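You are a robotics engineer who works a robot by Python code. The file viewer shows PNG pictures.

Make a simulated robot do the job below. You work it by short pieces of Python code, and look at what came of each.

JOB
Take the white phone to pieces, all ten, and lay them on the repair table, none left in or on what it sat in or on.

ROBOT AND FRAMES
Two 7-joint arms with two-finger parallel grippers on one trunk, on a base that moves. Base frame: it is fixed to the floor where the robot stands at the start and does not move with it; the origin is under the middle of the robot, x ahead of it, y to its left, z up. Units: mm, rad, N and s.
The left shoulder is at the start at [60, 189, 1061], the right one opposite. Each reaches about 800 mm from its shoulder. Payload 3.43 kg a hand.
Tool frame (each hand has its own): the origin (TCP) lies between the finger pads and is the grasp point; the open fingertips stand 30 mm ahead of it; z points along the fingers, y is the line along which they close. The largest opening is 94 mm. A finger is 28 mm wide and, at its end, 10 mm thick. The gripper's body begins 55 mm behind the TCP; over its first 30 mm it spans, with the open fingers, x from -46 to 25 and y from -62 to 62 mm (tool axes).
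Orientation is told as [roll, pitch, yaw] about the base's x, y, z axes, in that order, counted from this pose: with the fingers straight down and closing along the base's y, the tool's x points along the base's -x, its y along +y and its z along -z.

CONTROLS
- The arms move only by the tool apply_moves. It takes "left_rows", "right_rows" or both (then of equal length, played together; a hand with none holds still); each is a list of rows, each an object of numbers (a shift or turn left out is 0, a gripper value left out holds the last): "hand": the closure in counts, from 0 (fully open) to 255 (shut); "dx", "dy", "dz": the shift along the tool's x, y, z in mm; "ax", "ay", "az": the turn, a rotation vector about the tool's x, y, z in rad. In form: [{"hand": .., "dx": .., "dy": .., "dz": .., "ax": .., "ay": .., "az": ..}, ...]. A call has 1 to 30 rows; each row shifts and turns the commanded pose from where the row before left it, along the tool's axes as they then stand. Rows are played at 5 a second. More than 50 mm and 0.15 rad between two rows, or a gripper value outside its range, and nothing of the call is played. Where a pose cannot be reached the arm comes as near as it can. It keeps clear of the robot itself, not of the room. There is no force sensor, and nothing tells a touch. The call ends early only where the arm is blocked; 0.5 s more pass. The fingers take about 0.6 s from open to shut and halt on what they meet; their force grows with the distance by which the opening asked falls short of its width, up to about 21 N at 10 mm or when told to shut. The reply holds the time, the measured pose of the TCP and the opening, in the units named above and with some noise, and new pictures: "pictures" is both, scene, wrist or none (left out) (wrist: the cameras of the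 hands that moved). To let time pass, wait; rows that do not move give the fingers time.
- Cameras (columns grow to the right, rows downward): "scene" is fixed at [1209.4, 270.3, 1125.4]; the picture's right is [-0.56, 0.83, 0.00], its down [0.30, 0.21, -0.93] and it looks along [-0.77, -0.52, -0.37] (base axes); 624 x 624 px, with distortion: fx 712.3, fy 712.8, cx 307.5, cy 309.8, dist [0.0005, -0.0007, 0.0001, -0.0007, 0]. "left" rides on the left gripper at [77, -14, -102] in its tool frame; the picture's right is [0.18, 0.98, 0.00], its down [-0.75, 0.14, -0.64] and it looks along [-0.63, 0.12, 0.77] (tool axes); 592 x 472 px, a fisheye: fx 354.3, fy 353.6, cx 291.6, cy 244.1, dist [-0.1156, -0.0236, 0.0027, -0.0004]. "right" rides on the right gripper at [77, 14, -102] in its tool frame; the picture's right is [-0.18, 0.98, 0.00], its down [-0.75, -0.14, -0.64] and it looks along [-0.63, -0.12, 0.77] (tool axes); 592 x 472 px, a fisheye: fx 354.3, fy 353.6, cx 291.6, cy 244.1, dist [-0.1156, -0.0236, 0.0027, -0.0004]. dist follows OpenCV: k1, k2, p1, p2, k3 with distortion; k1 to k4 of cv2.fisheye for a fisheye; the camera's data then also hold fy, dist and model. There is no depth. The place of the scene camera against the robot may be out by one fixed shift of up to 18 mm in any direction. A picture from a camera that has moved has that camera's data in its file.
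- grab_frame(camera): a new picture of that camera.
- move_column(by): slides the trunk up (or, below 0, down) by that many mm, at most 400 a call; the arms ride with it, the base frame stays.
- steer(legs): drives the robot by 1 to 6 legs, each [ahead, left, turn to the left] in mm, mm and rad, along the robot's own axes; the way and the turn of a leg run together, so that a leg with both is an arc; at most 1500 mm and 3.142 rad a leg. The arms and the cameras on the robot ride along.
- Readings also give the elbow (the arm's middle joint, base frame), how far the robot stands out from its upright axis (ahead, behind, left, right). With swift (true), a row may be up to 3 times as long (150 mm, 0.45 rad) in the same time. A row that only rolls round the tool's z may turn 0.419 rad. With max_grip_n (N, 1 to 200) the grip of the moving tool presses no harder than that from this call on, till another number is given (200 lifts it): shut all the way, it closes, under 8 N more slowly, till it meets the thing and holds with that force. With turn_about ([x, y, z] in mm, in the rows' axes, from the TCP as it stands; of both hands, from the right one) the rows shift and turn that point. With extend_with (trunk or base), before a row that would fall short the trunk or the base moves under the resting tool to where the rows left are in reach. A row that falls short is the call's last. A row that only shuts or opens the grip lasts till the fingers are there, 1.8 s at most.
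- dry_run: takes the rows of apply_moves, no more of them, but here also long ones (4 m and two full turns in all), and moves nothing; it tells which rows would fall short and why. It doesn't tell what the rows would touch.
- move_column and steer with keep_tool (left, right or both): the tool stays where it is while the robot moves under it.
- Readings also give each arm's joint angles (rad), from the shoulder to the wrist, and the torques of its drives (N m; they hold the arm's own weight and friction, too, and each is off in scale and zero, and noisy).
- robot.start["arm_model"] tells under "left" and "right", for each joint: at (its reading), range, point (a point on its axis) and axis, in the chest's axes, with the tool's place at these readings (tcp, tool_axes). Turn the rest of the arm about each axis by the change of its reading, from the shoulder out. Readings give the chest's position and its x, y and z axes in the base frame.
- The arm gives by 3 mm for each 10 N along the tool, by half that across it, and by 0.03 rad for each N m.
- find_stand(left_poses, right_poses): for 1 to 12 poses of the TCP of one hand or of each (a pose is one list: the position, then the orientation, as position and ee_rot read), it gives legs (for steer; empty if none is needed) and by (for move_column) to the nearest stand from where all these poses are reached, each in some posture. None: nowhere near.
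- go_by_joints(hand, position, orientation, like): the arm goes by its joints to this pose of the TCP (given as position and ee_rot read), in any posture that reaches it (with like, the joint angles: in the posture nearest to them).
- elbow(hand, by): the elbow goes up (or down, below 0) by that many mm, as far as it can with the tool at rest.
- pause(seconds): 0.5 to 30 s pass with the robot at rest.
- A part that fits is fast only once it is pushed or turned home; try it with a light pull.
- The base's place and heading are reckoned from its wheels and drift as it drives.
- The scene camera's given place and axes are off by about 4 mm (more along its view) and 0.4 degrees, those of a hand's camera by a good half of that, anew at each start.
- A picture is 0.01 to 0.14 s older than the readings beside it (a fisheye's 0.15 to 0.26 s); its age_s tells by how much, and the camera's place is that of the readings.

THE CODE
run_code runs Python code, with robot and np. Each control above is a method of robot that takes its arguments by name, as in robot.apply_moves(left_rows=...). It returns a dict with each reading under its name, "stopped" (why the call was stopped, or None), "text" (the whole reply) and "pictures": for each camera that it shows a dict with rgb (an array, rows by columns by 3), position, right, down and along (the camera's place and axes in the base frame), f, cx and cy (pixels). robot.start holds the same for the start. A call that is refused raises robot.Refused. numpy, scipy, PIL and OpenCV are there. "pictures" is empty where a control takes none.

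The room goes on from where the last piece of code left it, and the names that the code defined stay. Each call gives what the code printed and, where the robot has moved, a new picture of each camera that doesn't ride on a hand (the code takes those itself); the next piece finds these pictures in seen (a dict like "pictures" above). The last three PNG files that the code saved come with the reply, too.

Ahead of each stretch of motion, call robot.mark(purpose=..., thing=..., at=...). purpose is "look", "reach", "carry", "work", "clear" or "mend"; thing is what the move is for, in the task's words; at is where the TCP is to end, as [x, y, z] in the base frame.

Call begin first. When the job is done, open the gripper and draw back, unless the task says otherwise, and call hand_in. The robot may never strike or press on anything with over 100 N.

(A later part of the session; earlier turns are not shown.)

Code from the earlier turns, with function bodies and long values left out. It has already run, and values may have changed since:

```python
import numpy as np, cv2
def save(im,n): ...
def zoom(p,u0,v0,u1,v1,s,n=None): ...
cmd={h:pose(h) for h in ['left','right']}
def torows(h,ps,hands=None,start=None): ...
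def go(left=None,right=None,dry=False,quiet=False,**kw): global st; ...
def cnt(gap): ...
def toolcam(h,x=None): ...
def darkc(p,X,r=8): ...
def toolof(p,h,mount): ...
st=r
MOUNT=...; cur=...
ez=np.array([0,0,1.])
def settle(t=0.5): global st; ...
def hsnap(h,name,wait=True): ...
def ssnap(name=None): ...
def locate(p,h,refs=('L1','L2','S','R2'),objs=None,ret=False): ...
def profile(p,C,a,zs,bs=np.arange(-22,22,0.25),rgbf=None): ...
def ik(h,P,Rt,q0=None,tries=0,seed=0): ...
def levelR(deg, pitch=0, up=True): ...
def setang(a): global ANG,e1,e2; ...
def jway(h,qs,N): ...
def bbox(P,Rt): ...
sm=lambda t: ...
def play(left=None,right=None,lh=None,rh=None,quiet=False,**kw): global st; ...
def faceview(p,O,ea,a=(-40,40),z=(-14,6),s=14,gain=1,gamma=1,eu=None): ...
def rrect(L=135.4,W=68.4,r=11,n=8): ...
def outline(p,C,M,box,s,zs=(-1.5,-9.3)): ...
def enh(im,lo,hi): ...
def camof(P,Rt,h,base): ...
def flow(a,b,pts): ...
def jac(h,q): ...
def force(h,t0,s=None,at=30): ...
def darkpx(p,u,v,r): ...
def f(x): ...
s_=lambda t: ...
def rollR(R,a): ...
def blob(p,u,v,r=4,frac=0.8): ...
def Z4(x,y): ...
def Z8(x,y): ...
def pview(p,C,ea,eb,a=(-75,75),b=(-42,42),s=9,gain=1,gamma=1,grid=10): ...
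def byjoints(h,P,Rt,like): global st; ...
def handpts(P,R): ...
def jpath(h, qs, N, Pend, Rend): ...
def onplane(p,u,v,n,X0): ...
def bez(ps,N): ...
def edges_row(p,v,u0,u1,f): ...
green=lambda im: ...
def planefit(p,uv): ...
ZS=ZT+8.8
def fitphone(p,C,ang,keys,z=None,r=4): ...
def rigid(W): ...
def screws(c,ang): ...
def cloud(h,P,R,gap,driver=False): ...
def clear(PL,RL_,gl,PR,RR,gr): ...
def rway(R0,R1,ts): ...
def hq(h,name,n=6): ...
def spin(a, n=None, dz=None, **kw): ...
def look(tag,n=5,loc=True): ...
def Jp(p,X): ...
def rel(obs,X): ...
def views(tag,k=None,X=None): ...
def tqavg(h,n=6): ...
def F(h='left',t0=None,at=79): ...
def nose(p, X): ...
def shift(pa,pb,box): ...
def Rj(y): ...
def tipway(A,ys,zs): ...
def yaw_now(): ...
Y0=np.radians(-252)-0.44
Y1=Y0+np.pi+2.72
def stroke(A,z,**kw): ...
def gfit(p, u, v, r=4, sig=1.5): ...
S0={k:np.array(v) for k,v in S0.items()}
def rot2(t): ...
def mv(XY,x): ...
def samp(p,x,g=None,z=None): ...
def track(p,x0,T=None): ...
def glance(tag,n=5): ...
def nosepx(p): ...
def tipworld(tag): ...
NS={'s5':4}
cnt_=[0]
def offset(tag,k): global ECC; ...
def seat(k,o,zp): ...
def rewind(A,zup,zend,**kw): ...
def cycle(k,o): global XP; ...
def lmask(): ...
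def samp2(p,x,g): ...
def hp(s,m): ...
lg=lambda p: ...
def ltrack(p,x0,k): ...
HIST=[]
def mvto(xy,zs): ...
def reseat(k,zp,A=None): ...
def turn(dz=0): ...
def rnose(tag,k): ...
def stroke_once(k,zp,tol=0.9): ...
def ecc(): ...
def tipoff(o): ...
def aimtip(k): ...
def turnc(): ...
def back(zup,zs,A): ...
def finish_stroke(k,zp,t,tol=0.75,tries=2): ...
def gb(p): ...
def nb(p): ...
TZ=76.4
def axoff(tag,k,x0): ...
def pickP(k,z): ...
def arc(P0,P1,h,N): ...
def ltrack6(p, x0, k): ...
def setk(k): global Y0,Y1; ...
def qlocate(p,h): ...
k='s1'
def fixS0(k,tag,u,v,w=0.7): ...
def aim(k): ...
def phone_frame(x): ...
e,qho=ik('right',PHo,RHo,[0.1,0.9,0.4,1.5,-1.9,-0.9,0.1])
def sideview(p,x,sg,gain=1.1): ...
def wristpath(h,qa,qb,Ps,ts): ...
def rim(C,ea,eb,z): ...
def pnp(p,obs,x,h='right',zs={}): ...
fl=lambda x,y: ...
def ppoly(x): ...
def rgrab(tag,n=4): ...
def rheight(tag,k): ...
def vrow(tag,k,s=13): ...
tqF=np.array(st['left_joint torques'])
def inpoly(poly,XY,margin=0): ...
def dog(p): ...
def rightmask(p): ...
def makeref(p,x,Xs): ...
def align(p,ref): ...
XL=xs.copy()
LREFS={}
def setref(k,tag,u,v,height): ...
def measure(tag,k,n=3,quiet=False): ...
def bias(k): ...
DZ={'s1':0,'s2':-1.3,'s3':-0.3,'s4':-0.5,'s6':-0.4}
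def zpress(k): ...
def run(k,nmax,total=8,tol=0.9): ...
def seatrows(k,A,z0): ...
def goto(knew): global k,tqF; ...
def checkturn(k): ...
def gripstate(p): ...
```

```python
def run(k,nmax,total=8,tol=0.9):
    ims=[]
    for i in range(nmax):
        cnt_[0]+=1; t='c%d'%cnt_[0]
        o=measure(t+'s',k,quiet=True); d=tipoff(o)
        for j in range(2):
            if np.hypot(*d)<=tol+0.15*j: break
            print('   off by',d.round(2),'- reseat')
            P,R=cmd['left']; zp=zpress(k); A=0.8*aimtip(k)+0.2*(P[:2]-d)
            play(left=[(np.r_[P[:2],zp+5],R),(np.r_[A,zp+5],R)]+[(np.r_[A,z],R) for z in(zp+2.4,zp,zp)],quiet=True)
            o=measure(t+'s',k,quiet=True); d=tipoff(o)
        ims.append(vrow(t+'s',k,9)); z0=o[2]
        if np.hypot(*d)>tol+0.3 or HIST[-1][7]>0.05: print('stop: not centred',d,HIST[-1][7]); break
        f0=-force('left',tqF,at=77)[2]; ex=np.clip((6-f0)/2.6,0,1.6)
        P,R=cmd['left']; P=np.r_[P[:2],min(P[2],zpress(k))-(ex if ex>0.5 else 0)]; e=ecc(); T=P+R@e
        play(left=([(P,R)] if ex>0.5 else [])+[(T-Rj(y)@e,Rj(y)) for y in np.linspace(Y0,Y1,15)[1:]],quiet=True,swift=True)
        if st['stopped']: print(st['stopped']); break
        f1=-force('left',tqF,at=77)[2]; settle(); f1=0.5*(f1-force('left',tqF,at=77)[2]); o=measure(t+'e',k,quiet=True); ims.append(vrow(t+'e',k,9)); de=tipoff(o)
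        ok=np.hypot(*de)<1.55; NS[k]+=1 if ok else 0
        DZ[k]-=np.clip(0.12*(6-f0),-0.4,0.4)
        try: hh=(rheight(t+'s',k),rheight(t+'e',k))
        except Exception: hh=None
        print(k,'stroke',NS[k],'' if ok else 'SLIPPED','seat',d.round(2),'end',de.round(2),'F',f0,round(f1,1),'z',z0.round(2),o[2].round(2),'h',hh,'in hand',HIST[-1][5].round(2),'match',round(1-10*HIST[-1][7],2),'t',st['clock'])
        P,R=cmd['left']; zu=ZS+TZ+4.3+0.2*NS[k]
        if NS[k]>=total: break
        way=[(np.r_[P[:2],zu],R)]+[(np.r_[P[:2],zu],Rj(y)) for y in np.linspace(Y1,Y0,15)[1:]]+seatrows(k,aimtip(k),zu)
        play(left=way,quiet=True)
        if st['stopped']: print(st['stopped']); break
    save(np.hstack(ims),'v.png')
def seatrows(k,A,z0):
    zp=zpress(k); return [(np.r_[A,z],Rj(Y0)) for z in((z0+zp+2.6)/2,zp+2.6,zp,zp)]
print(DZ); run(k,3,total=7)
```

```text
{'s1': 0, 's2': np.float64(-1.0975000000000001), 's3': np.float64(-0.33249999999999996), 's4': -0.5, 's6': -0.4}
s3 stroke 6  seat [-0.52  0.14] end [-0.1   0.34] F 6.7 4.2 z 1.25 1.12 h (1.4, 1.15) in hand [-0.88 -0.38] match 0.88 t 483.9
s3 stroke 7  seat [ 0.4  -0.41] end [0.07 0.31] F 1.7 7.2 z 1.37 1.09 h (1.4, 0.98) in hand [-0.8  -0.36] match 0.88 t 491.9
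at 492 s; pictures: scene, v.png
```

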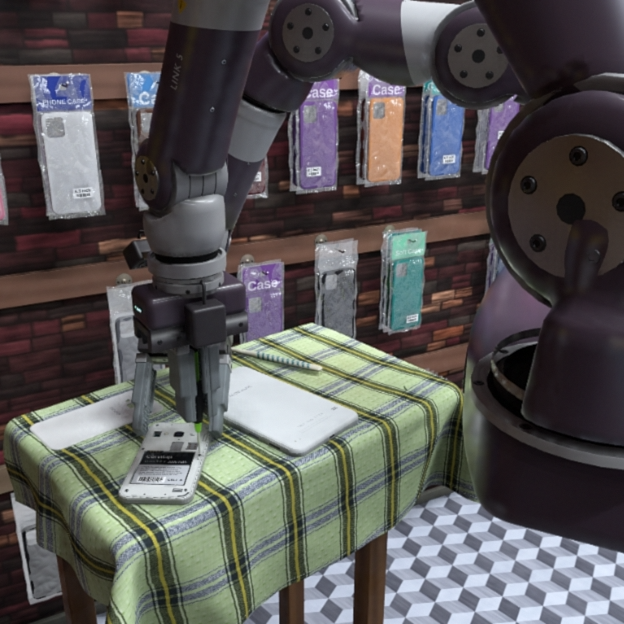

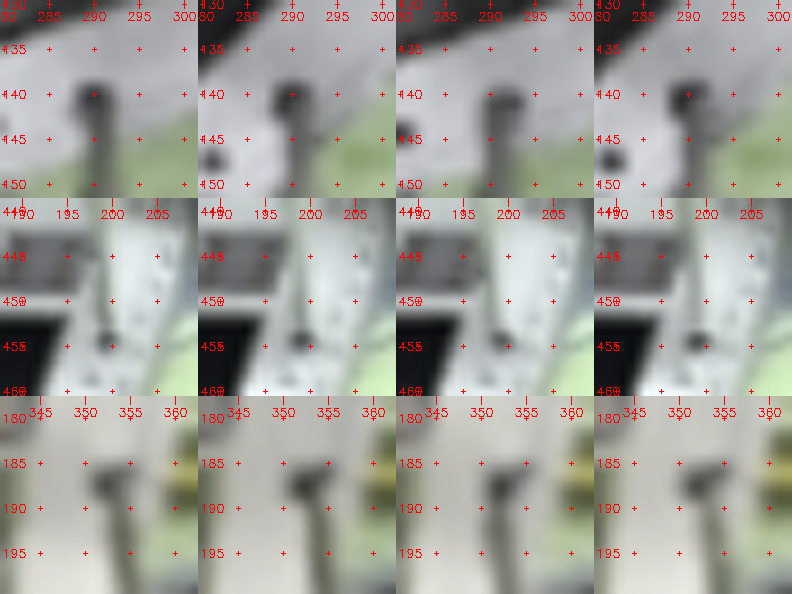

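```python
def boxpts(x,y,z,s=4):
    g=[np.linspace(a,b,max(2,int(abs(b-a)/s)+1)) for a,b in(x,y,z)]; return np.array(np.meshgrid(*g)).reshape(3,-1).T
def rsurf(P,R,gap):
    g=gap/2; pts=[boxpts((-14,14),(s*g,s*(g+10)),(10,30)) for s in(-1,1)]+[boxpts((-15,15),(s*(g-2),s*(g+17)),(-55,10)) for s in(-1,1)]
    pts+=[boxpts((-25,25),(-62,62),(-85,-55)),boxpts((-30,30),(-55,55),(-125,-85)),boxpts((-46,-25),(-35,35),(-115,-55))]
    pts+=[np.array([[46*np.cos(a),46*np.sin(a),z] for a in np.linspace(0,6.28,40) for z in np.linspace(-125,-250,26)])]
    return np.concatenate(pts)@R.T+P
def sweepclear(Xs,P,R,gap):
    pts=rsurf(P,R,gap); r=np.hypot(*(pts[:,:2]-Xs[:2]).T); z=ZS+TZ-pts[:,2]   # z in the left tool's frame
    prof=[(0,2,52,77),(0,7,30,52),(0,21,10,30),(0,27,-55,10),(0,68,-130,-55),(60,113,-135,-82),(0,113,-165,-125),(0,48,-300,-130)]
    d=np.array([np.hypot(np.maximum(np.maximum(r-r1,r0-r),0),np.maximum(np.maximum(z-z1,z0-z),0)) for r0,r1,z0,z1 in prof]); i=np.unravel_index(d.argmin(),d.shape)
    return round(d.min(),1),prof[i[0]],(R.T@(pts[i[1]]-P)).round()
for kk in('s3','s4','s6'): print(kk,sweepclear(mv(S0[kk],XL),*cmd['right'],68.8))
C,ea,eb,hd=phone_frame(XL)
for name,hdg,a,b,gap,pit in(('press',hd-25,-45,24,0,45),('press',hd-40,-42,22,0,45),('press',hd-60,-40,20,0,45),('press',hd-60,-40,20,0,38),('press',hd-75,-30,20,0,40)):
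    R=levelR(hdg,pit,up=False); cn=C+a*ea+b*eb; P=cn-R@[14,0,30]; print(name,round(hdg),a,b,pit,sweepclear(mv(S0['s6'],XL),P,R,gap),np.round(ik('right',P,R,qho)[0],2),ik('right',P,R,qho)[1].round(2))
```

```text
s3 (np.float64(12.3), (60, 113, -135, -82), array([ -46.,    4., -135.]))
s4 (np.float64(4.9), (60, 113, -135, -82), array([ -46.,   -4., -140.]))
s6 (np.float64(0.0), (0, 7, 30, 52), array([-15., -32., -14.]))
press 5 -45 24 45 (np.float64(0.0), (0, 68, -130, -55), array([ -46.,  -35., -111.])) 0.0 [-0.1   0.84  0.5   1.59 -1.64 -0.78  0.3 ]
press -10 -42 22 45 (np.float64(0.0), (0, 68, -130, -55), array([-46., -35., -99.])) 0.0 [-0.14  0.74  0.62  1.67 -1.23 -0.74  0.14]
press -30 -40 20 45 (np.float64(0.0), (60, 113, -135, -82), array([ -46.,   -4., -135.])) 0.0 [-0.26  0.69  0.68  1.8  -0.65 -0.8  -0.02]
press -30 -40 20 38 (np.float64(17.2), (60, 113, -135, -82), array([ -45.,  -11., -130.])) 0.0 [-0.21  0.75  0.68  1.81 -0.66 -0.99 -0.08]
press -45 -30 20 40 (np.float64(16.4), (60, 113, -135, -82), array([ -45.,  -11., -125.])) 0.0 [-0.41  0.79  0.59  1.94 -0.22 -1.05 -0.05]
at 492 s; pictures: none, as the robot has not moved
```

```python
P,R=cmd['right']; piv=P+R@[12,0,28]; hd_r=np.degrees(np.arctan2(R[1,2],R[0,2])); Rn=levelR(hd_r,40,up=False); Pn=piv-Rn@[12,0,28]
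print(sweepclear(mv(S0['s4'],XL),Pn,Rn,68.8),cloud('right',Pn,Rn,68.8)[-12:,2].min())
robot.mark(purpose='work',thing='phone (holding hand makes room)',at=[float(x) for x in Pn])
go(right=[dict(P=Pn,R=Rn,n=3)])
goto('s4'); print(st['right_finger_gap'])
xs,r=track(cur['Ss4h'],XL); xs,r=track(cur['Ss4h'],xs); print(XL,xs,r)
save(zoom(cur['Rs4h'],130,60,450,280,4)[::-1,::-1].copy(),'b.png')
```

```text
(np.float64(15.3), (0, 7, 30, 52), array([-14., -34.,  30.])) 753.1194589307373
t 492.8 stopped None {"right joints allow a turn about the tool's z of": [2.443, -3.491]}
right [ 715.7 -231.7  760.9] [0.003, -0.873, 0.53] gap 68.8 err [-0.  -0.3  0.2] [-0.    -0.     0.002] q [-0.087, 1.3, -0.016, 1.382, -2.176, -1.089, 0.515] tq [0.3, -10.11, -7.01, -3.34, 0.52, 0.14, 0.02]
clearance 17.4
t 496.9 stopped None {"left joints allow a turn about the tool's z of": [0.0, -5.934]}
left [ 772.8 -231.8  819.9] [0.001, 0.0, 1.608] gap 11.1 err [-0.7  1.   1. ] [-0.001  0.    -0.003] q [-0.318, 0.623, 0.515, 1.393, 0.0, 0.607, -2.92] tq [-0.4, -14.14, -9.86, -3.0, -0.08, 0.02, 0.12]
located 6 [-0.33  1.06  1.32] tip height 5.31623128284923 by R 2.72
68.8
[-0.03646012 -2.69716508  0.21210428] [-0.34215117 -3.66780053  0.21059562] 0.02215576171875
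at 497 s; pictures: scene, v.png, a.png, b.png
```

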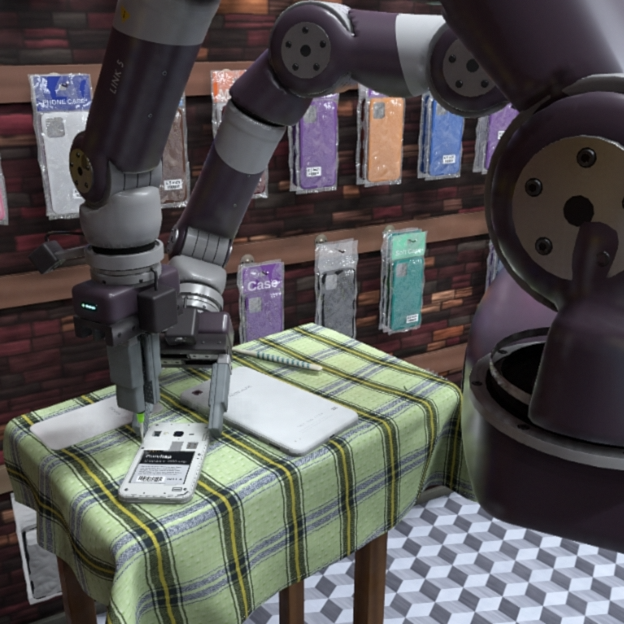

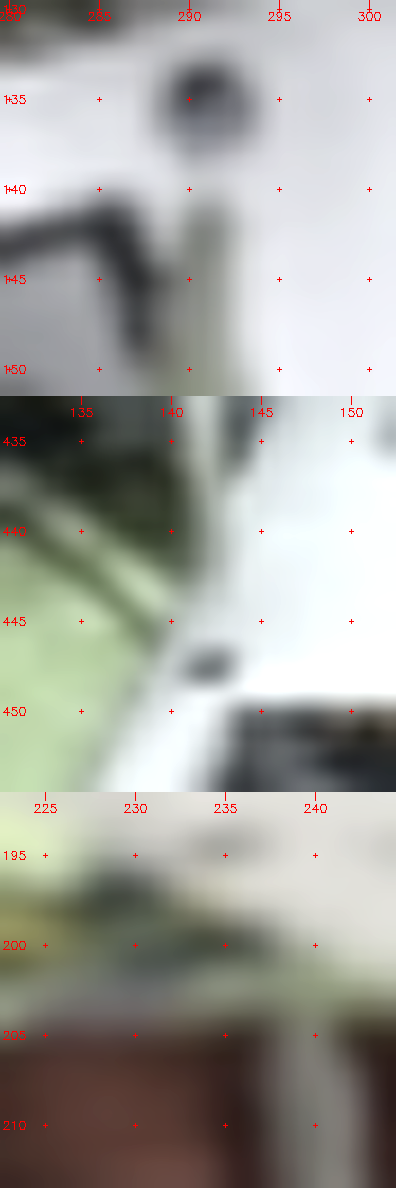

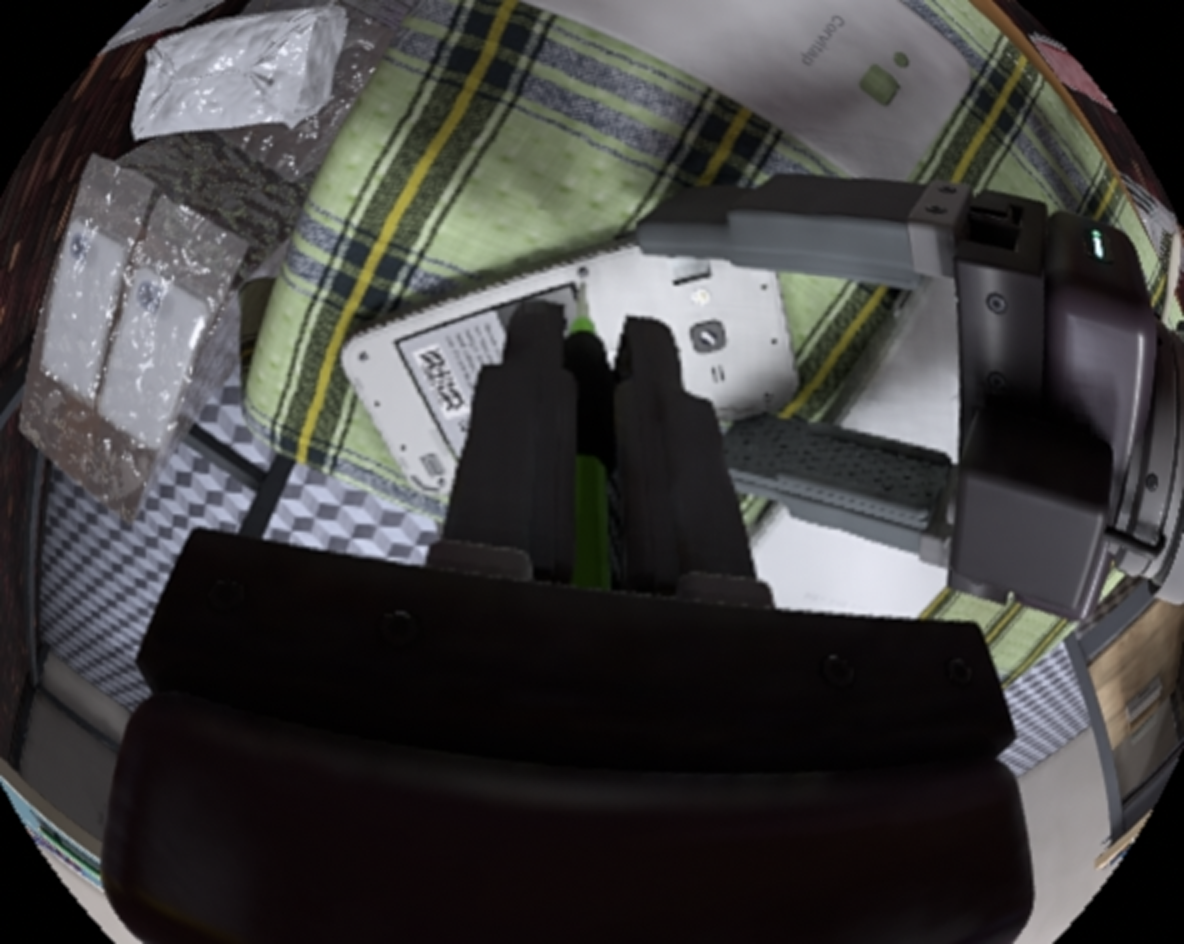

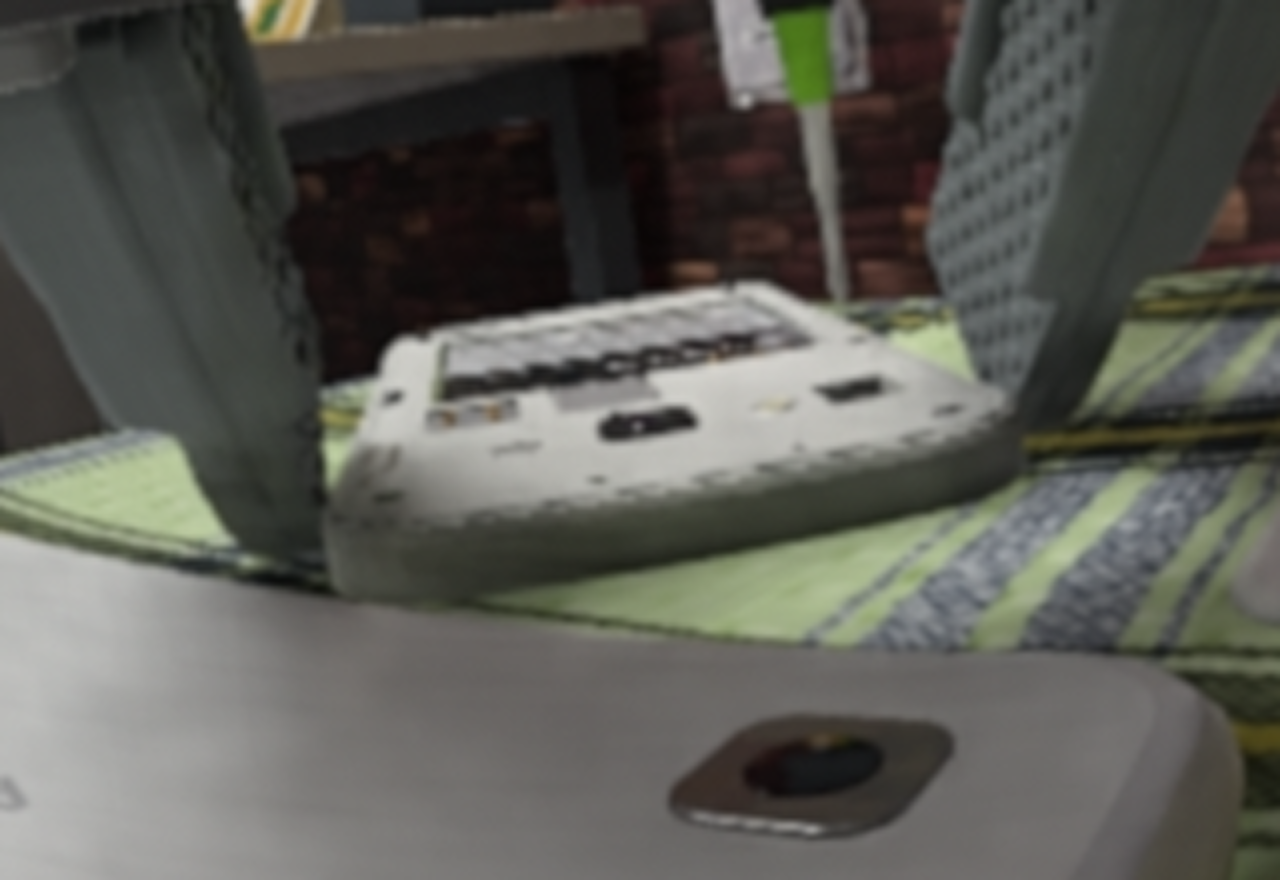

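```python
XL=xs.copy(); XP=xs.copy()
p=hsnap('right','Rh3',False); hq('right','Rh3',5)
cur['RH']=pnp(cur['Rh3'],{k_:fl(*v) for k_,v in dict(s5=(386,497),s6=(946,411),s4=(857,340),h4=(598,480),h5=(799,448),s3=(391,402)).items()},XL)
rgrab('s4h'); print('by R',rheight('s4h','s4'))
setref('s4','s4h',290.9,135.4,4.7); DZ['s4']=-0.8
assert checkturn(k)
robot.mark(purpose='work',thing='fifth screw',at=[float(x) for x in np.r_[aimtip(k),zpress(k)]])
play(left=seatrows(k,aimtip(k),cmd['left'][0][2]),quiet=True)
run(k,4,total=7)
```

```text
res [0.4 0.6 0.4 0.6 0.4 0. ] [0.275 0.394 1.262 0.006 0.005 0.003]
by R 3.68
(984, 2881)
axis-screw [-0.65  1.1   4.7 ] tip [0.11 1.78] err [-1.39  1.27  0.7 ]
every row is in reach clearance 16.1
s4 stroke 1  seat [-0.65  0.41] end [ 0.28 -0.63] F 3.0 8.0 z -0.42 -0.43 h (0.04, -0.29) in hand [-0.66 -0.36] match 0.89 t 502.3
s4 stroke 2  seat [-0.45 -0.6 ] end [ 0.28 -0.02] F 4.9 5.0 z -0.19 -0.21 h (0.05, 0.99) in hand [-0.65 -0.35] match 0.89 t 510.0
s4 stroke 3  seat [ 0.01 -0.27] end [0.71 0.19] F 5.0 7.3 z 0.24 0.14 h (0.62, 0.78) in hand [-0.64 -0.4 ] match 0.88 t 517.6
s4 stroke 4  seat [ 0.12 -0.49] end [ 0.14 -0.46] F 5.3 4.7 z 0.41 0.35 h (0.44, 0.99) in hand [-0.64 -0.37] match 0.88 t 525.2
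at 529 s; pictures: scene, v.png
```

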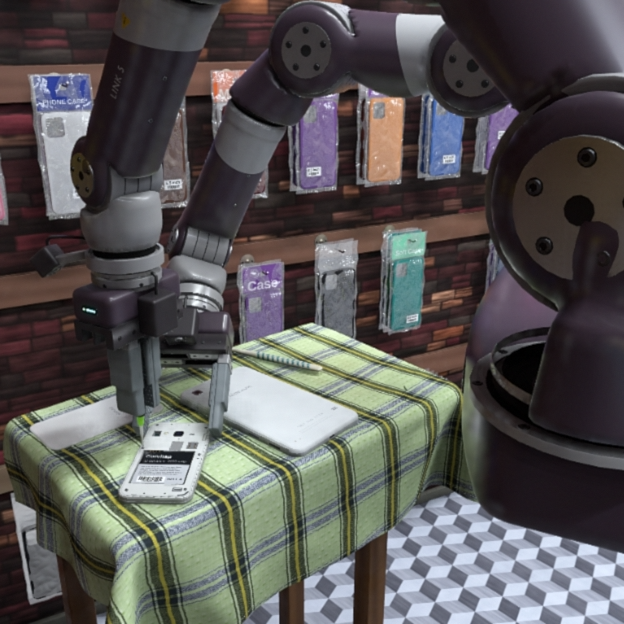

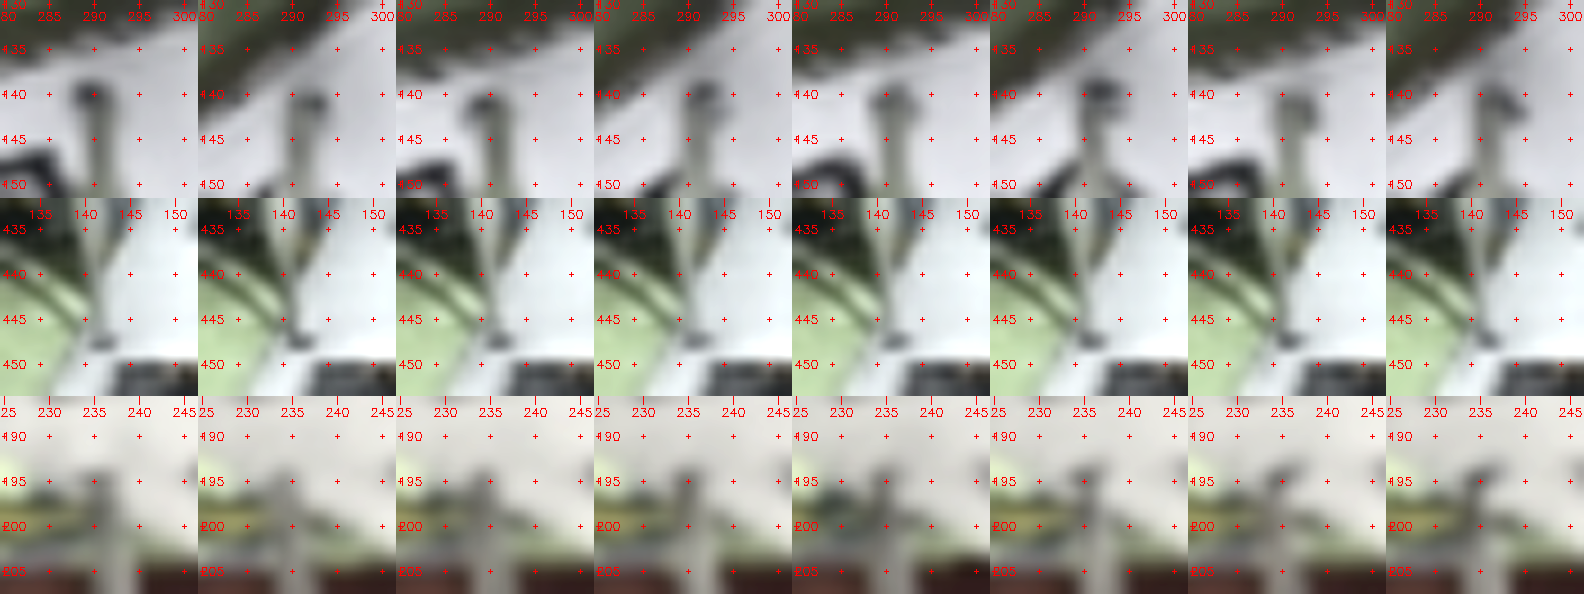

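```python
run(k,4,total=7)
```

```text
s4 stroke 5  seat [-0.72  0.26] end [ 0.8  -0.26] F 5.7 4.8 z 1.04 0.62 h (1.5, 1.26) in hand [-0.6  -0.38] match 0.89 t 532.8
s4 stroke 5 SLIPPED seat [ 0.69 -0.08] end [1.11 1.74] F 5.3 3.0 z 0.95 -0.52 h (1.41, 0.08) in hand [-0.89 -0.58] match 0.84 t 540.3
   off by [ 0.79 -0.77] - reseat
s4 stroke 6  seat [ 0.13 -0.13] end [-0.39  0.01] F 7.7 5.4 z 1.21 0.97 h (1.62, 1.64) in hand [-0.72 -0.47] match 0.86 t 549.2
s4 stroke 7  seat [-0.17  0.06] end [ 0.23 -0.44] F 5.8 4.4 z 1.38 0.78 h (1.71, 1.69) in hand [-0.72 -0.34] match 0.85 t 556.8
at 557 s; pictures: scene, v.png
```

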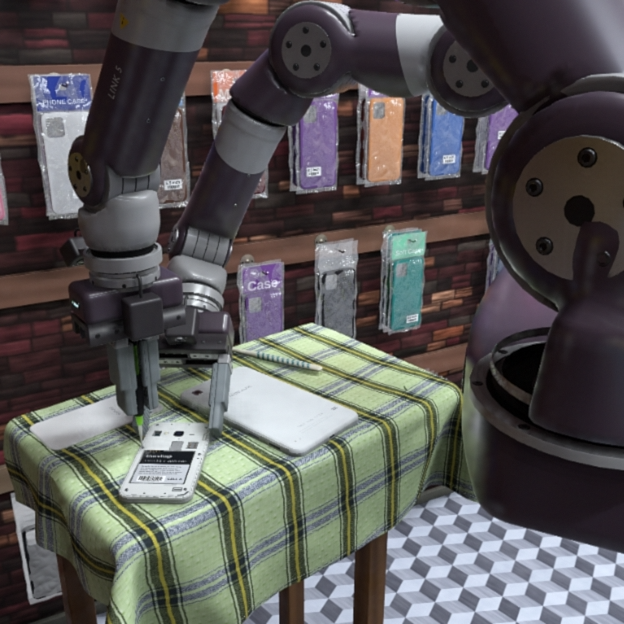

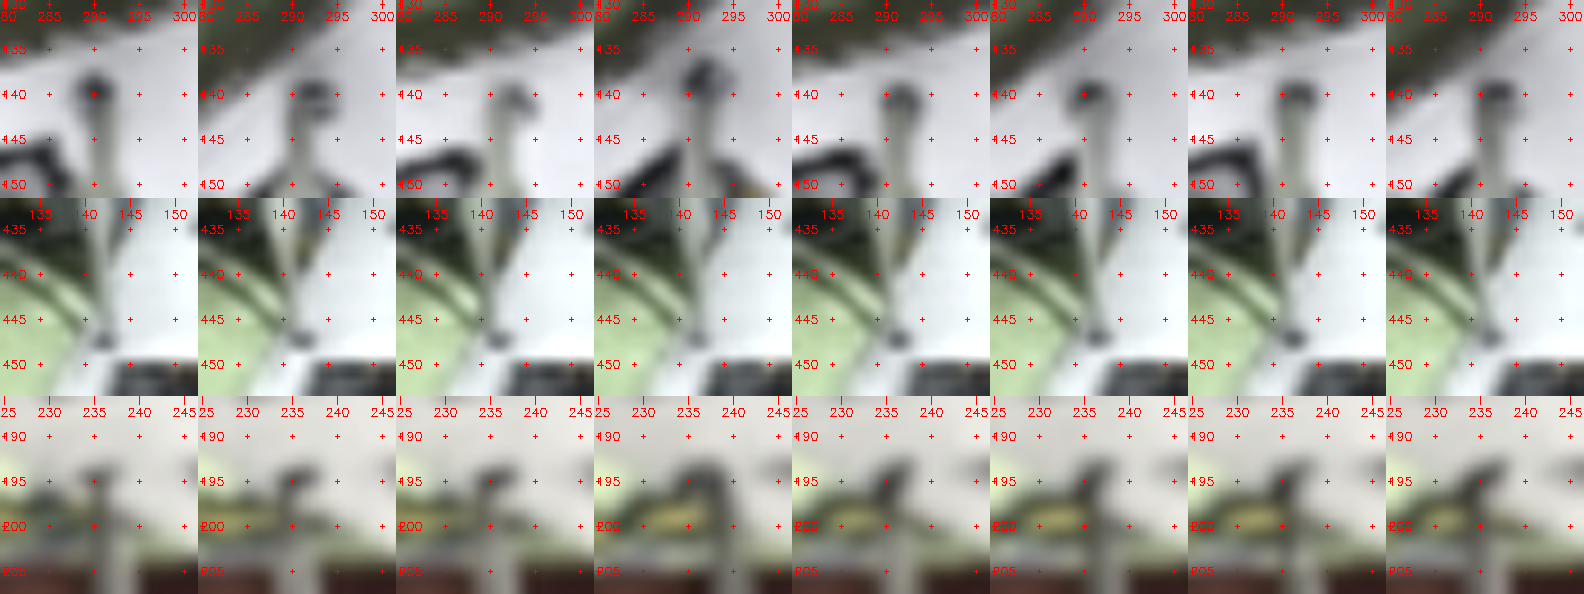

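```python
C,ea,eb,hd=phone_frame(XL)
RPr=levelR(hd-60,38,up=False); cn=C-41*ea+19*eb; PPr=cn-RPr@[14,0,30]; print(sweepclear(mv(S0['s6'],XL),PPr,RPr,12))
P,R=cmd['right']; c0=P+R@[14,0,30]; N=13
cs=[c0]+bez([c0,c0+[0,0,34]-6*ea,cn+[0,0,26]-6*ea,cn+[0,0,4]],N-1)
ts=np.clip((np.arange(N)-2)/(N-4),0,1); ts=0.6*ts+0.4*(3*ts**2-2*ts**3); Rs=rway(R,RPr,ts); gs=[78,78,78]+list(np.linspace(70,12,7))+[12]*3
wayR=[(c-r@[14,0,30],r) for c,r in zip(cs,Rs)]
for (p,r),g,c in zip(wayR,gs,cs): print(c.round(),round(g),'clear',round(clear(*cmd['left'],11,p,r,g)),'cam z',cloud('right',p,r,g)[-12:,2].min().round())
print([round(float(np.linalg.norm([r['ax'],r['ay'],r['az']])),2) for r in torows('right',wayR)]); print(robot.dry_run(right_rows=torows('right',wayR))['text'])
```

```text
(np.float64(15.8), (0, 21, 10, 30), array([-15., -23.,  10.]))
[ 728. -224.  731.] 78 clear 18 cam z 753.0
[ 727. -225.  735.] 78 clear 19 cam z 758.0
[ 726. -225.  741.] 78 clear 18 cam z 763.0
[ 725. -224.  747.] 70 clear 14 cam z 769.0
[ 724. -222.  752.] 60 clear 10 cam z 773.0
[ 723. -220.  756.] 51 clear 9 cam z 777.0
[ 722. -216.  758.] 41 clear 12 cam z 778.0
[ 722. -213.  758.] 31 clear 16 cam z 777.0
[ 722. -210.  756.] 22 clear 20 cam z 774.0
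[ 723. -207.  753.] 12 clear 25 cam z 771.0
[ 723. -206.  749.] 12 clear 26 cam z 766.0
[ 724. -205.  745.] 12 clear 28 cam z 762.0
[ 725. -204.  743.] 12 clear 29 cam z 759.0
[0.0, 0.0, 0.0, 0.08, 0.11, 0.13, 0.14, 0.14, 0.14, 0.13, 0.11, 0.08, 0.0]
every row is in reach
at 557 s; pictures: scene
```

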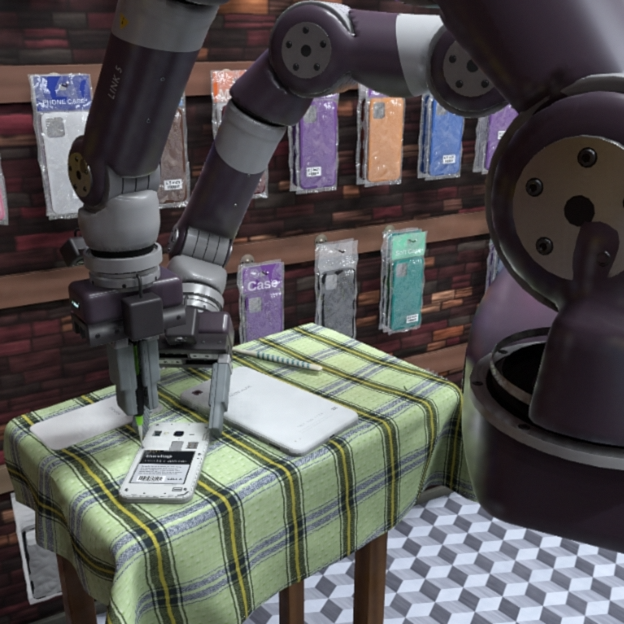

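```python
cs=[c0]+bez([c0,c0+[0,0,36]-20*ea,cn+[0,0,26]-18*ea,cn+[0,0,4]],N-1)
wayR=[(c-r@[14,0,30],r) for c,r in zip(cs,Rs)]
cl=[round(clear(*cmd['left'],11,p,r,g)) for (p,r),g in zip(wayR,gs)]; print(cl); assert min(cl)>=15
robot.mark(purpose='reach',thing='phone (hold it down for the last screw)',at=[float(x) for x in PPr])
play(right=wayR,rh=[cnt(g) for g in gs]); t1=np.array(st['right_joint torques'])
p=hsnap('right','Rh4'); hq('right','Rh4',5); tqR=0.5*(t1+np.array(st['right_joint torques']))
go(right=[dict(P=PPr+[0,0,0.3],n=1),dict(P=PPr+[0,0,-3.0],n=2)]); f=force('right',tqR); settle(); print(f,force('right',tqR))
p=hsnap('right','Rh5',False); hq('right','Rh5',5); ssnap('Sh5')
save(zoom(p,130,60,450,280,4)[::-1,::-1].copy(),'b.png'); save(zoom(cur['Sh5'],110,340,290,520,6),'a.png')
```

```text
[18, 20, 20, 17, 15, 17, 20, 24, 25, 27, 28, 28, 29]
t 559.9 stopped None {"right joints allow a turn about the tool's z of": [3.142, -2.967]}
right [ 712.7 -197.6  771.1] [-0.003, -0.912, -0.52] gap 12.4 err [ 0.9 -1.  -0.9] [ 0.002 -0.004 -0.   ] q [-0.206, 0.89, 0.415, 1.988, -0.641, -1.031, -0.12] tq [0.09, -8.51, -5.6, -0.91, -0.14, -1.35, -0.01]
t 561.5 stopped None {"right joints allow a turn about the tool's z of": [3.142, -2.967]}
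right [ 712.4 -195.7  767.4] [-0.002, -0.916, -0.521] gap 12.4 err [0.6 0.9 2.4] [ 0.002 -0.008  0.   ] q [-0.204, 0.909, 0.421, 1.974, -0.644, -1.04, -0.124] tq [0.17, -6.2, -4.08, -0.21, 0.05, 0.57, 0.07]
[ 0.3 -1.3 -8.7] [-0.2 -0.6 -7.8]
at 562 s; pictures: scene, b.png, a.png
```

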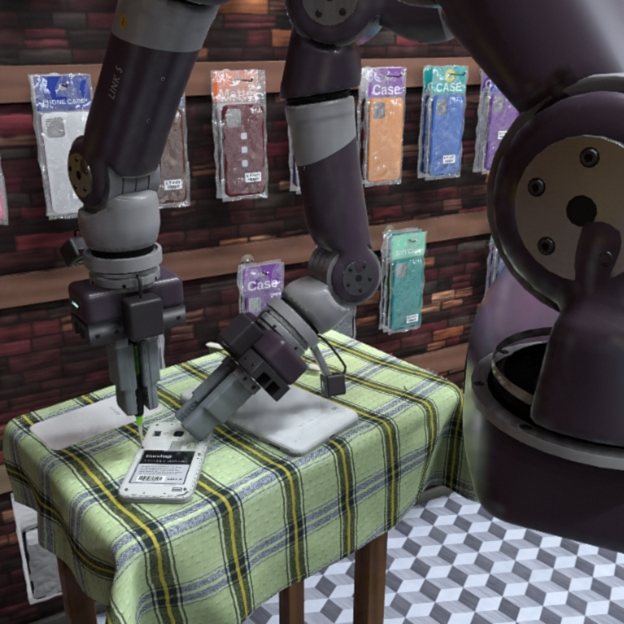

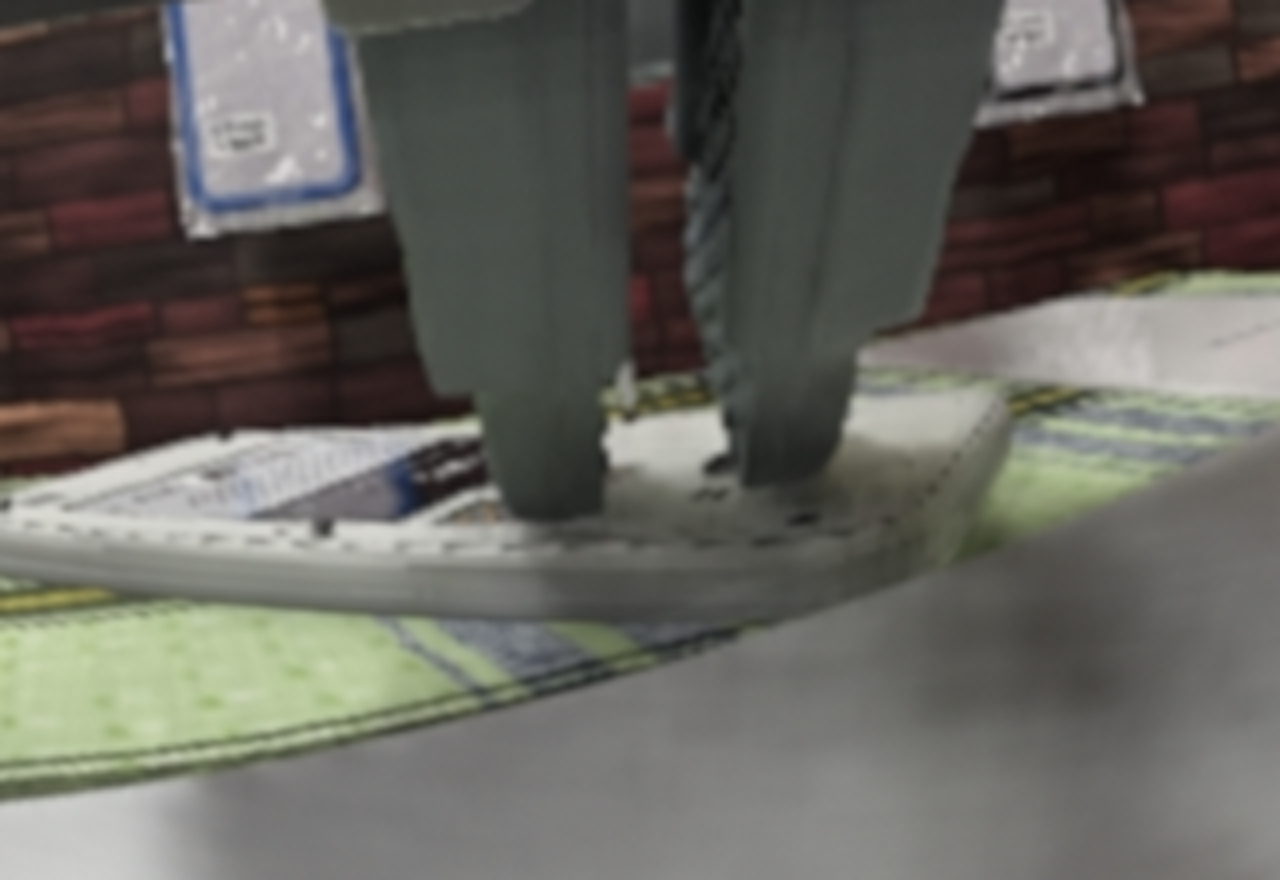

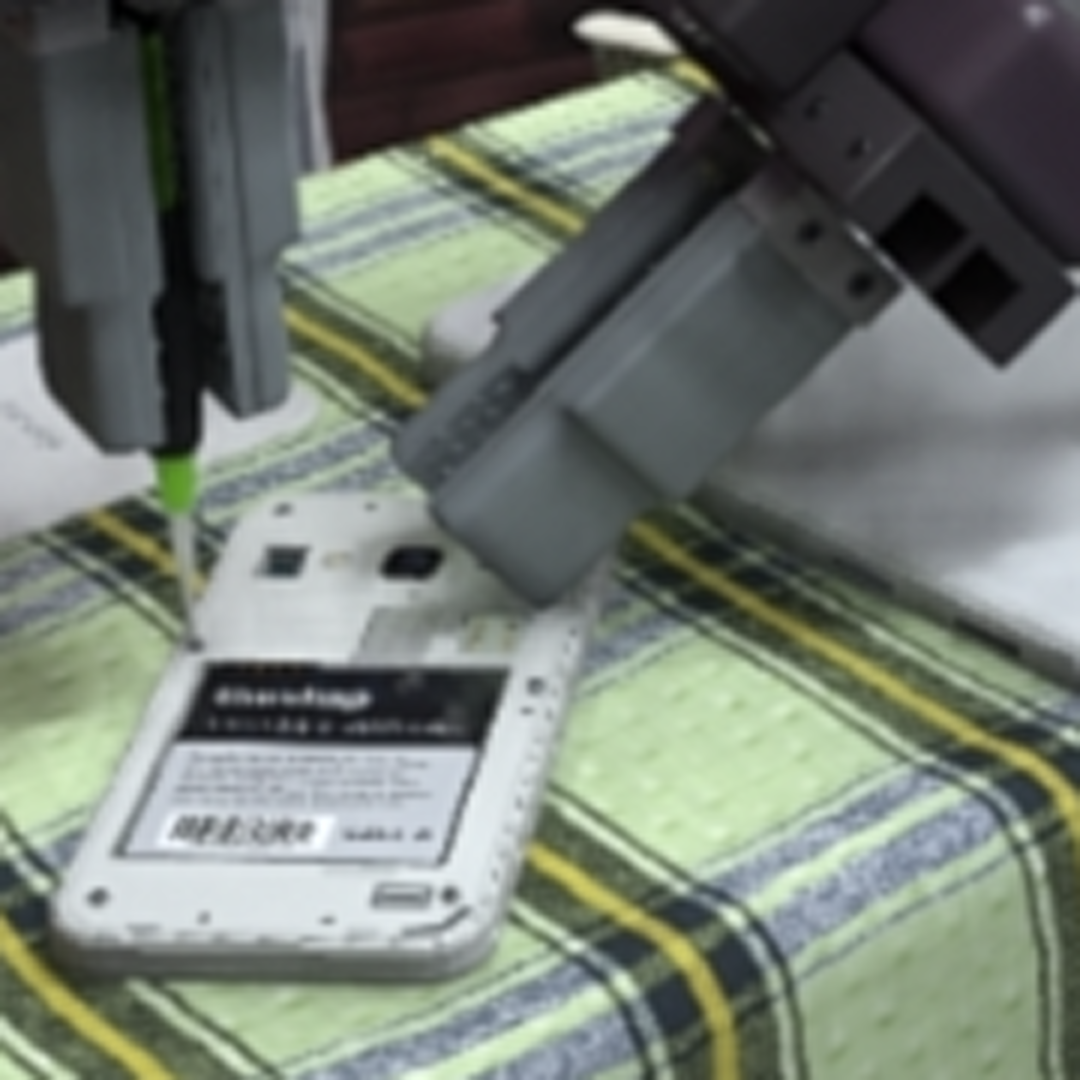

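```python
cur['RH']=cur['Rh5']
xs,r=track(cur['Sh5'],XL); xs,r=track(cur['Sh5'],xs); print(XL,xs,r); XL=xs.copy(); XP=xs.copy()
rheight=lambda *a:None
goto('s6')
```

```text
[-0.34215117 -3.66780053  0.21059562] [-0.66963388 -3.80251368  0.21003697] 0.02483081817626953
clearance 21.8
t 565.7 stopped None {"left joints allow a turn about the tool's z of": [0.0, -5.934]}
left [ 730.3 -253.5  819.5] [-0.001, -0.006, 1.529] gap 11.1 err [-0.3  1.   0.6] [ 0.001 -0.006 -0.004] q [-0.4, 0.731, 0.456, 1.25, 0.0, 0.707, -2.916] tq [0.16, -15.33, -9.82, -2.97, 0.04, -0.11, 0.12]
located 326 [-0.89  0.48  0.25] tip height 4.249887280071562 by R None
at 566 s; pictures: scene, v.png, a.png
```

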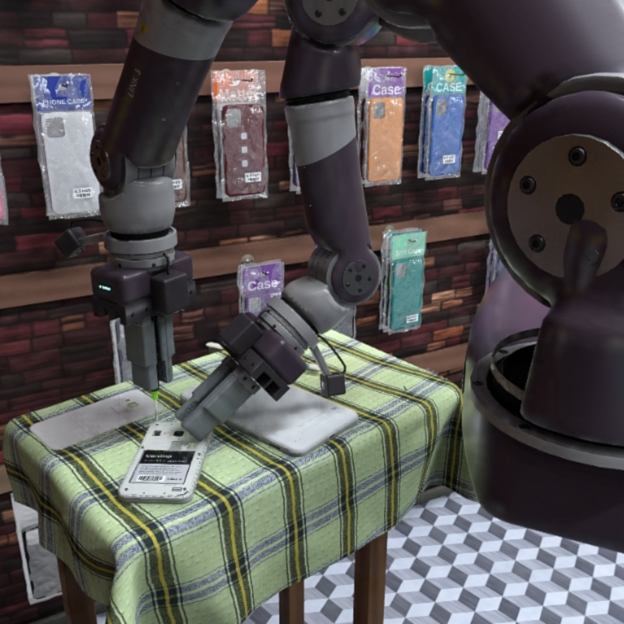

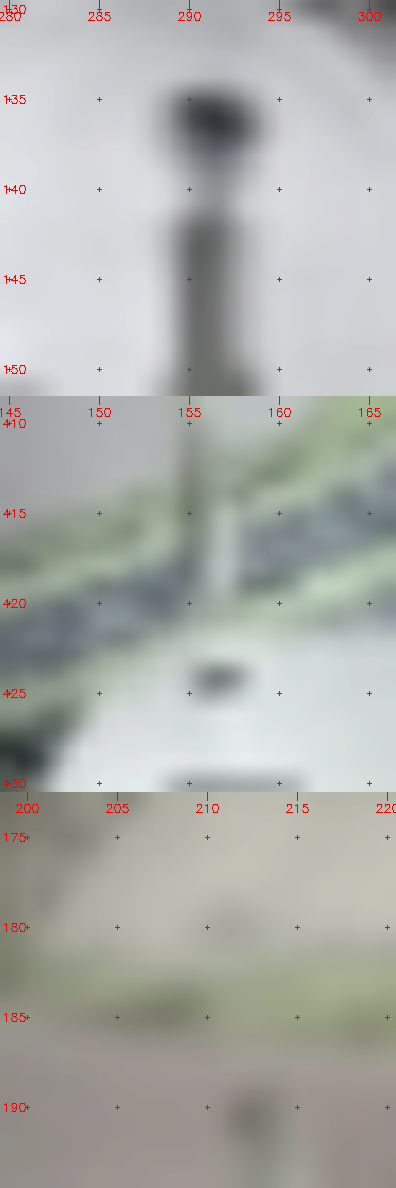

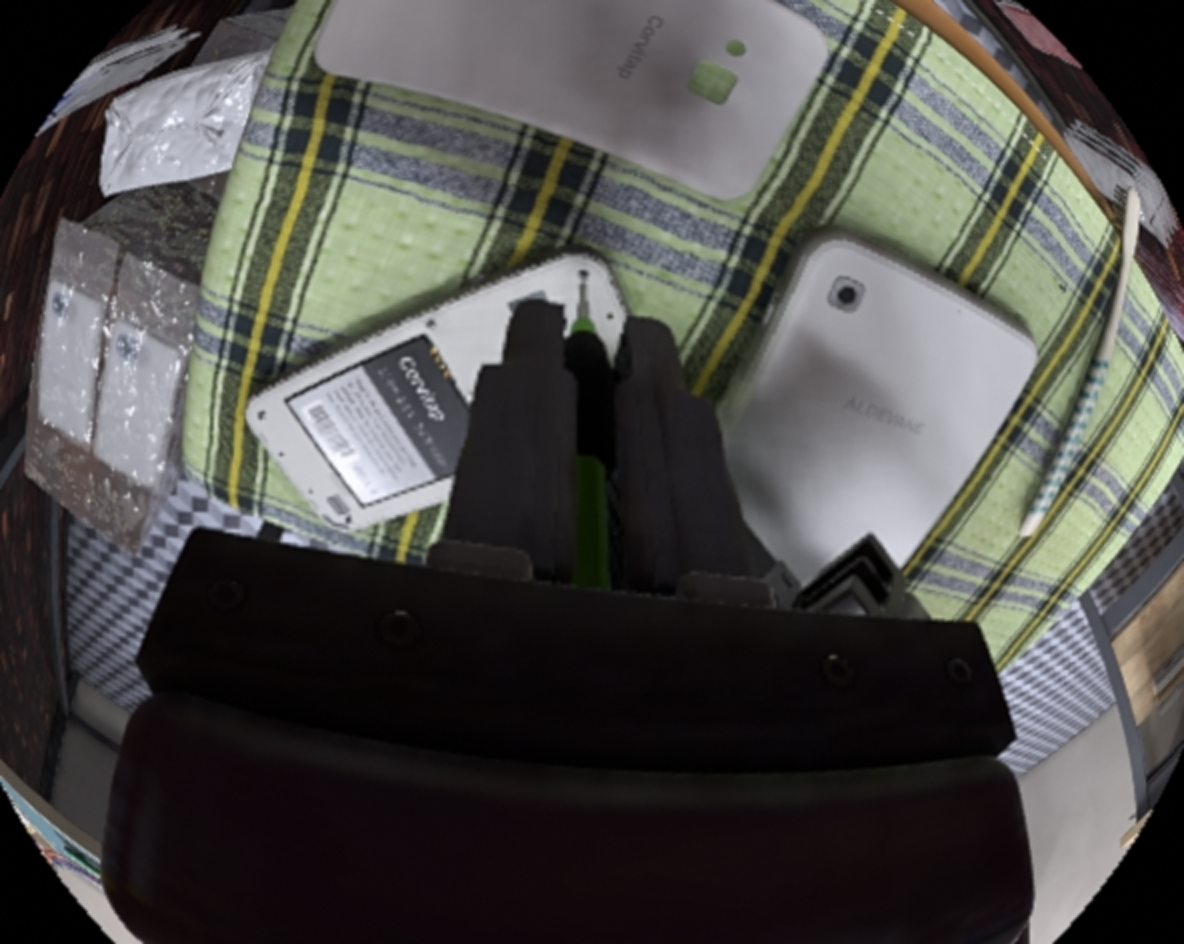

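```python
xs,r=track(cur['Ss6h'],XL); xs,r=track(cur['Ss6h'],xs); XL=xs.copy(); XP=xs.copy(); print(xs)
setref('s6','s6h',291.3,137.1,4.25); DZ['s6']=-0.8
_measure2=measure
def measure(tag,k,n=3,quiet=False):
    global XL
    ssnap('St'); x,r=track(cur['St'],XL); x,r=track(cur['St'],x); dd=mv(S0[k],x)-mv(S0[k],XL)
    if np.hypot(*dd)>0.6: print('   phone crept',dd.round(2)); XL=x; LREFS[k]['Xs']=np.r_[mv(S0[k],x),ZS]
    return _measure2(tag,k,n,quiet)
assert checkturn(k)
robot.mark(purpose='work',thing='sixth screw',at=[float(x) for x in np.r_[aimtip(k),zpress(k)]])
play(left=seatrows(k,aimtip(k),cmd['left'][0][2]),quiet=True)
run(k,3,total=7)
```

```text
[-0.78579389 -3.99937033  0.21002775]
(1041, 4586)
axis-screw [-0.23  0.29  4.25] tip [0.18 0.91] err [-0.95  0.66  0.25]
every row is in reach clearance 15.4
s6 stroke 1  seat [-0.05  0.8 ] end [0.38 0.3 ] F 2.8 6.9 z -0.14 -0.77 h (None, None) in hand [-0.76 -0.34] match 0.98 t 571.1
   phone crept [ 0.4  -0.57]
s6 stroke 2  seat [-0.1   0.55] end [-0.47  0.19] F 3.1 6.2 z -0.2 -0.61 h (None, None) in hand [-0.75 -0.38] match 0.98 t 579.3
s6 stroke 3  seat [-0.17 -0.05] end [-0.28 -0.06] F 4.1 8.1 z -0.28 -0.41 h (None, None) in hand [-0.73 -0.35] match 0.98 t 587.0
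at 591 s; pictures: scene, v.png
```

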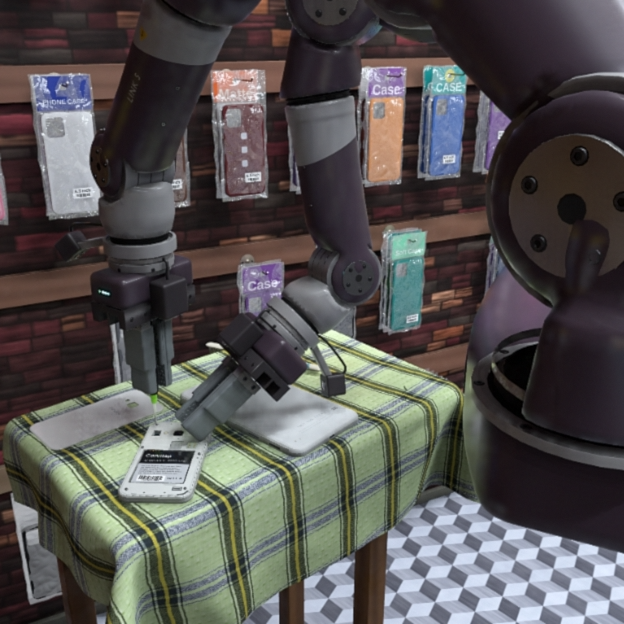

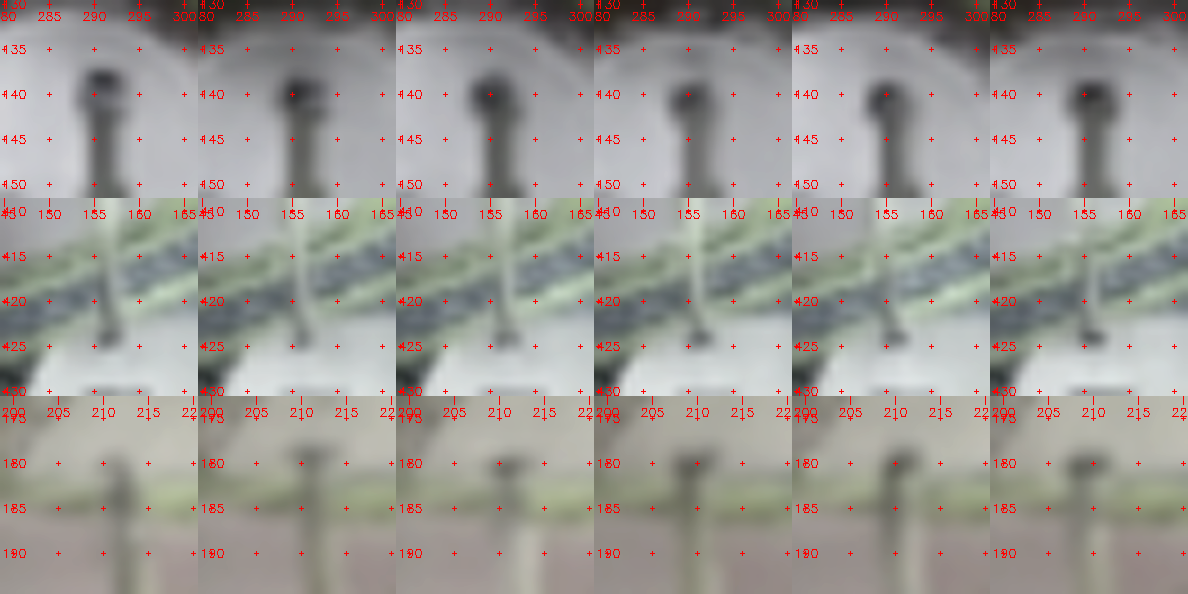

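```python
run(k,5,total=7)
```

```text
phone crept [-0.62 -0.12]
   off by [0.97 0.23] - reseat
s6 stroke 4  seat [ 0.12 -0.81] end [-0.19  0.54] F 3.8 8.0 z 0.28 -0.09 h (None, None) in hand [-0.69 -0.38] match 0.98 t 596.2
   phone crept [ 0.36 -0.6 ]
s6 stroke 5  seat [-0.58  0.29] end [-0.47  0.71] F 5.8 5.9 z 0.59 0.32 h (None, None) in hand [-0.67 -0.42] match 0.97 t 603.8
s6 stroke 6  seat [ 0.09 -0.66] end [-0.66  0.62] F 5.8 6.0 z 0.85 0.5 h (None, None) in hand [-0.69 -0.36] match 0.97 t 611.4
   off by [-0.11 -1.06] - reseat
   phone crept [ 0.69 -0.31]
s6 stroke 7  seat [ 0.05 -0.58] end [-0.58 -0.1 ] F 4.8 6.3 z 0.95 0.36 h (None, None) in hand [-0.74 -0.4 ] match 0.97 t 620.6
at 621 s; pictures: scene, v.png
```

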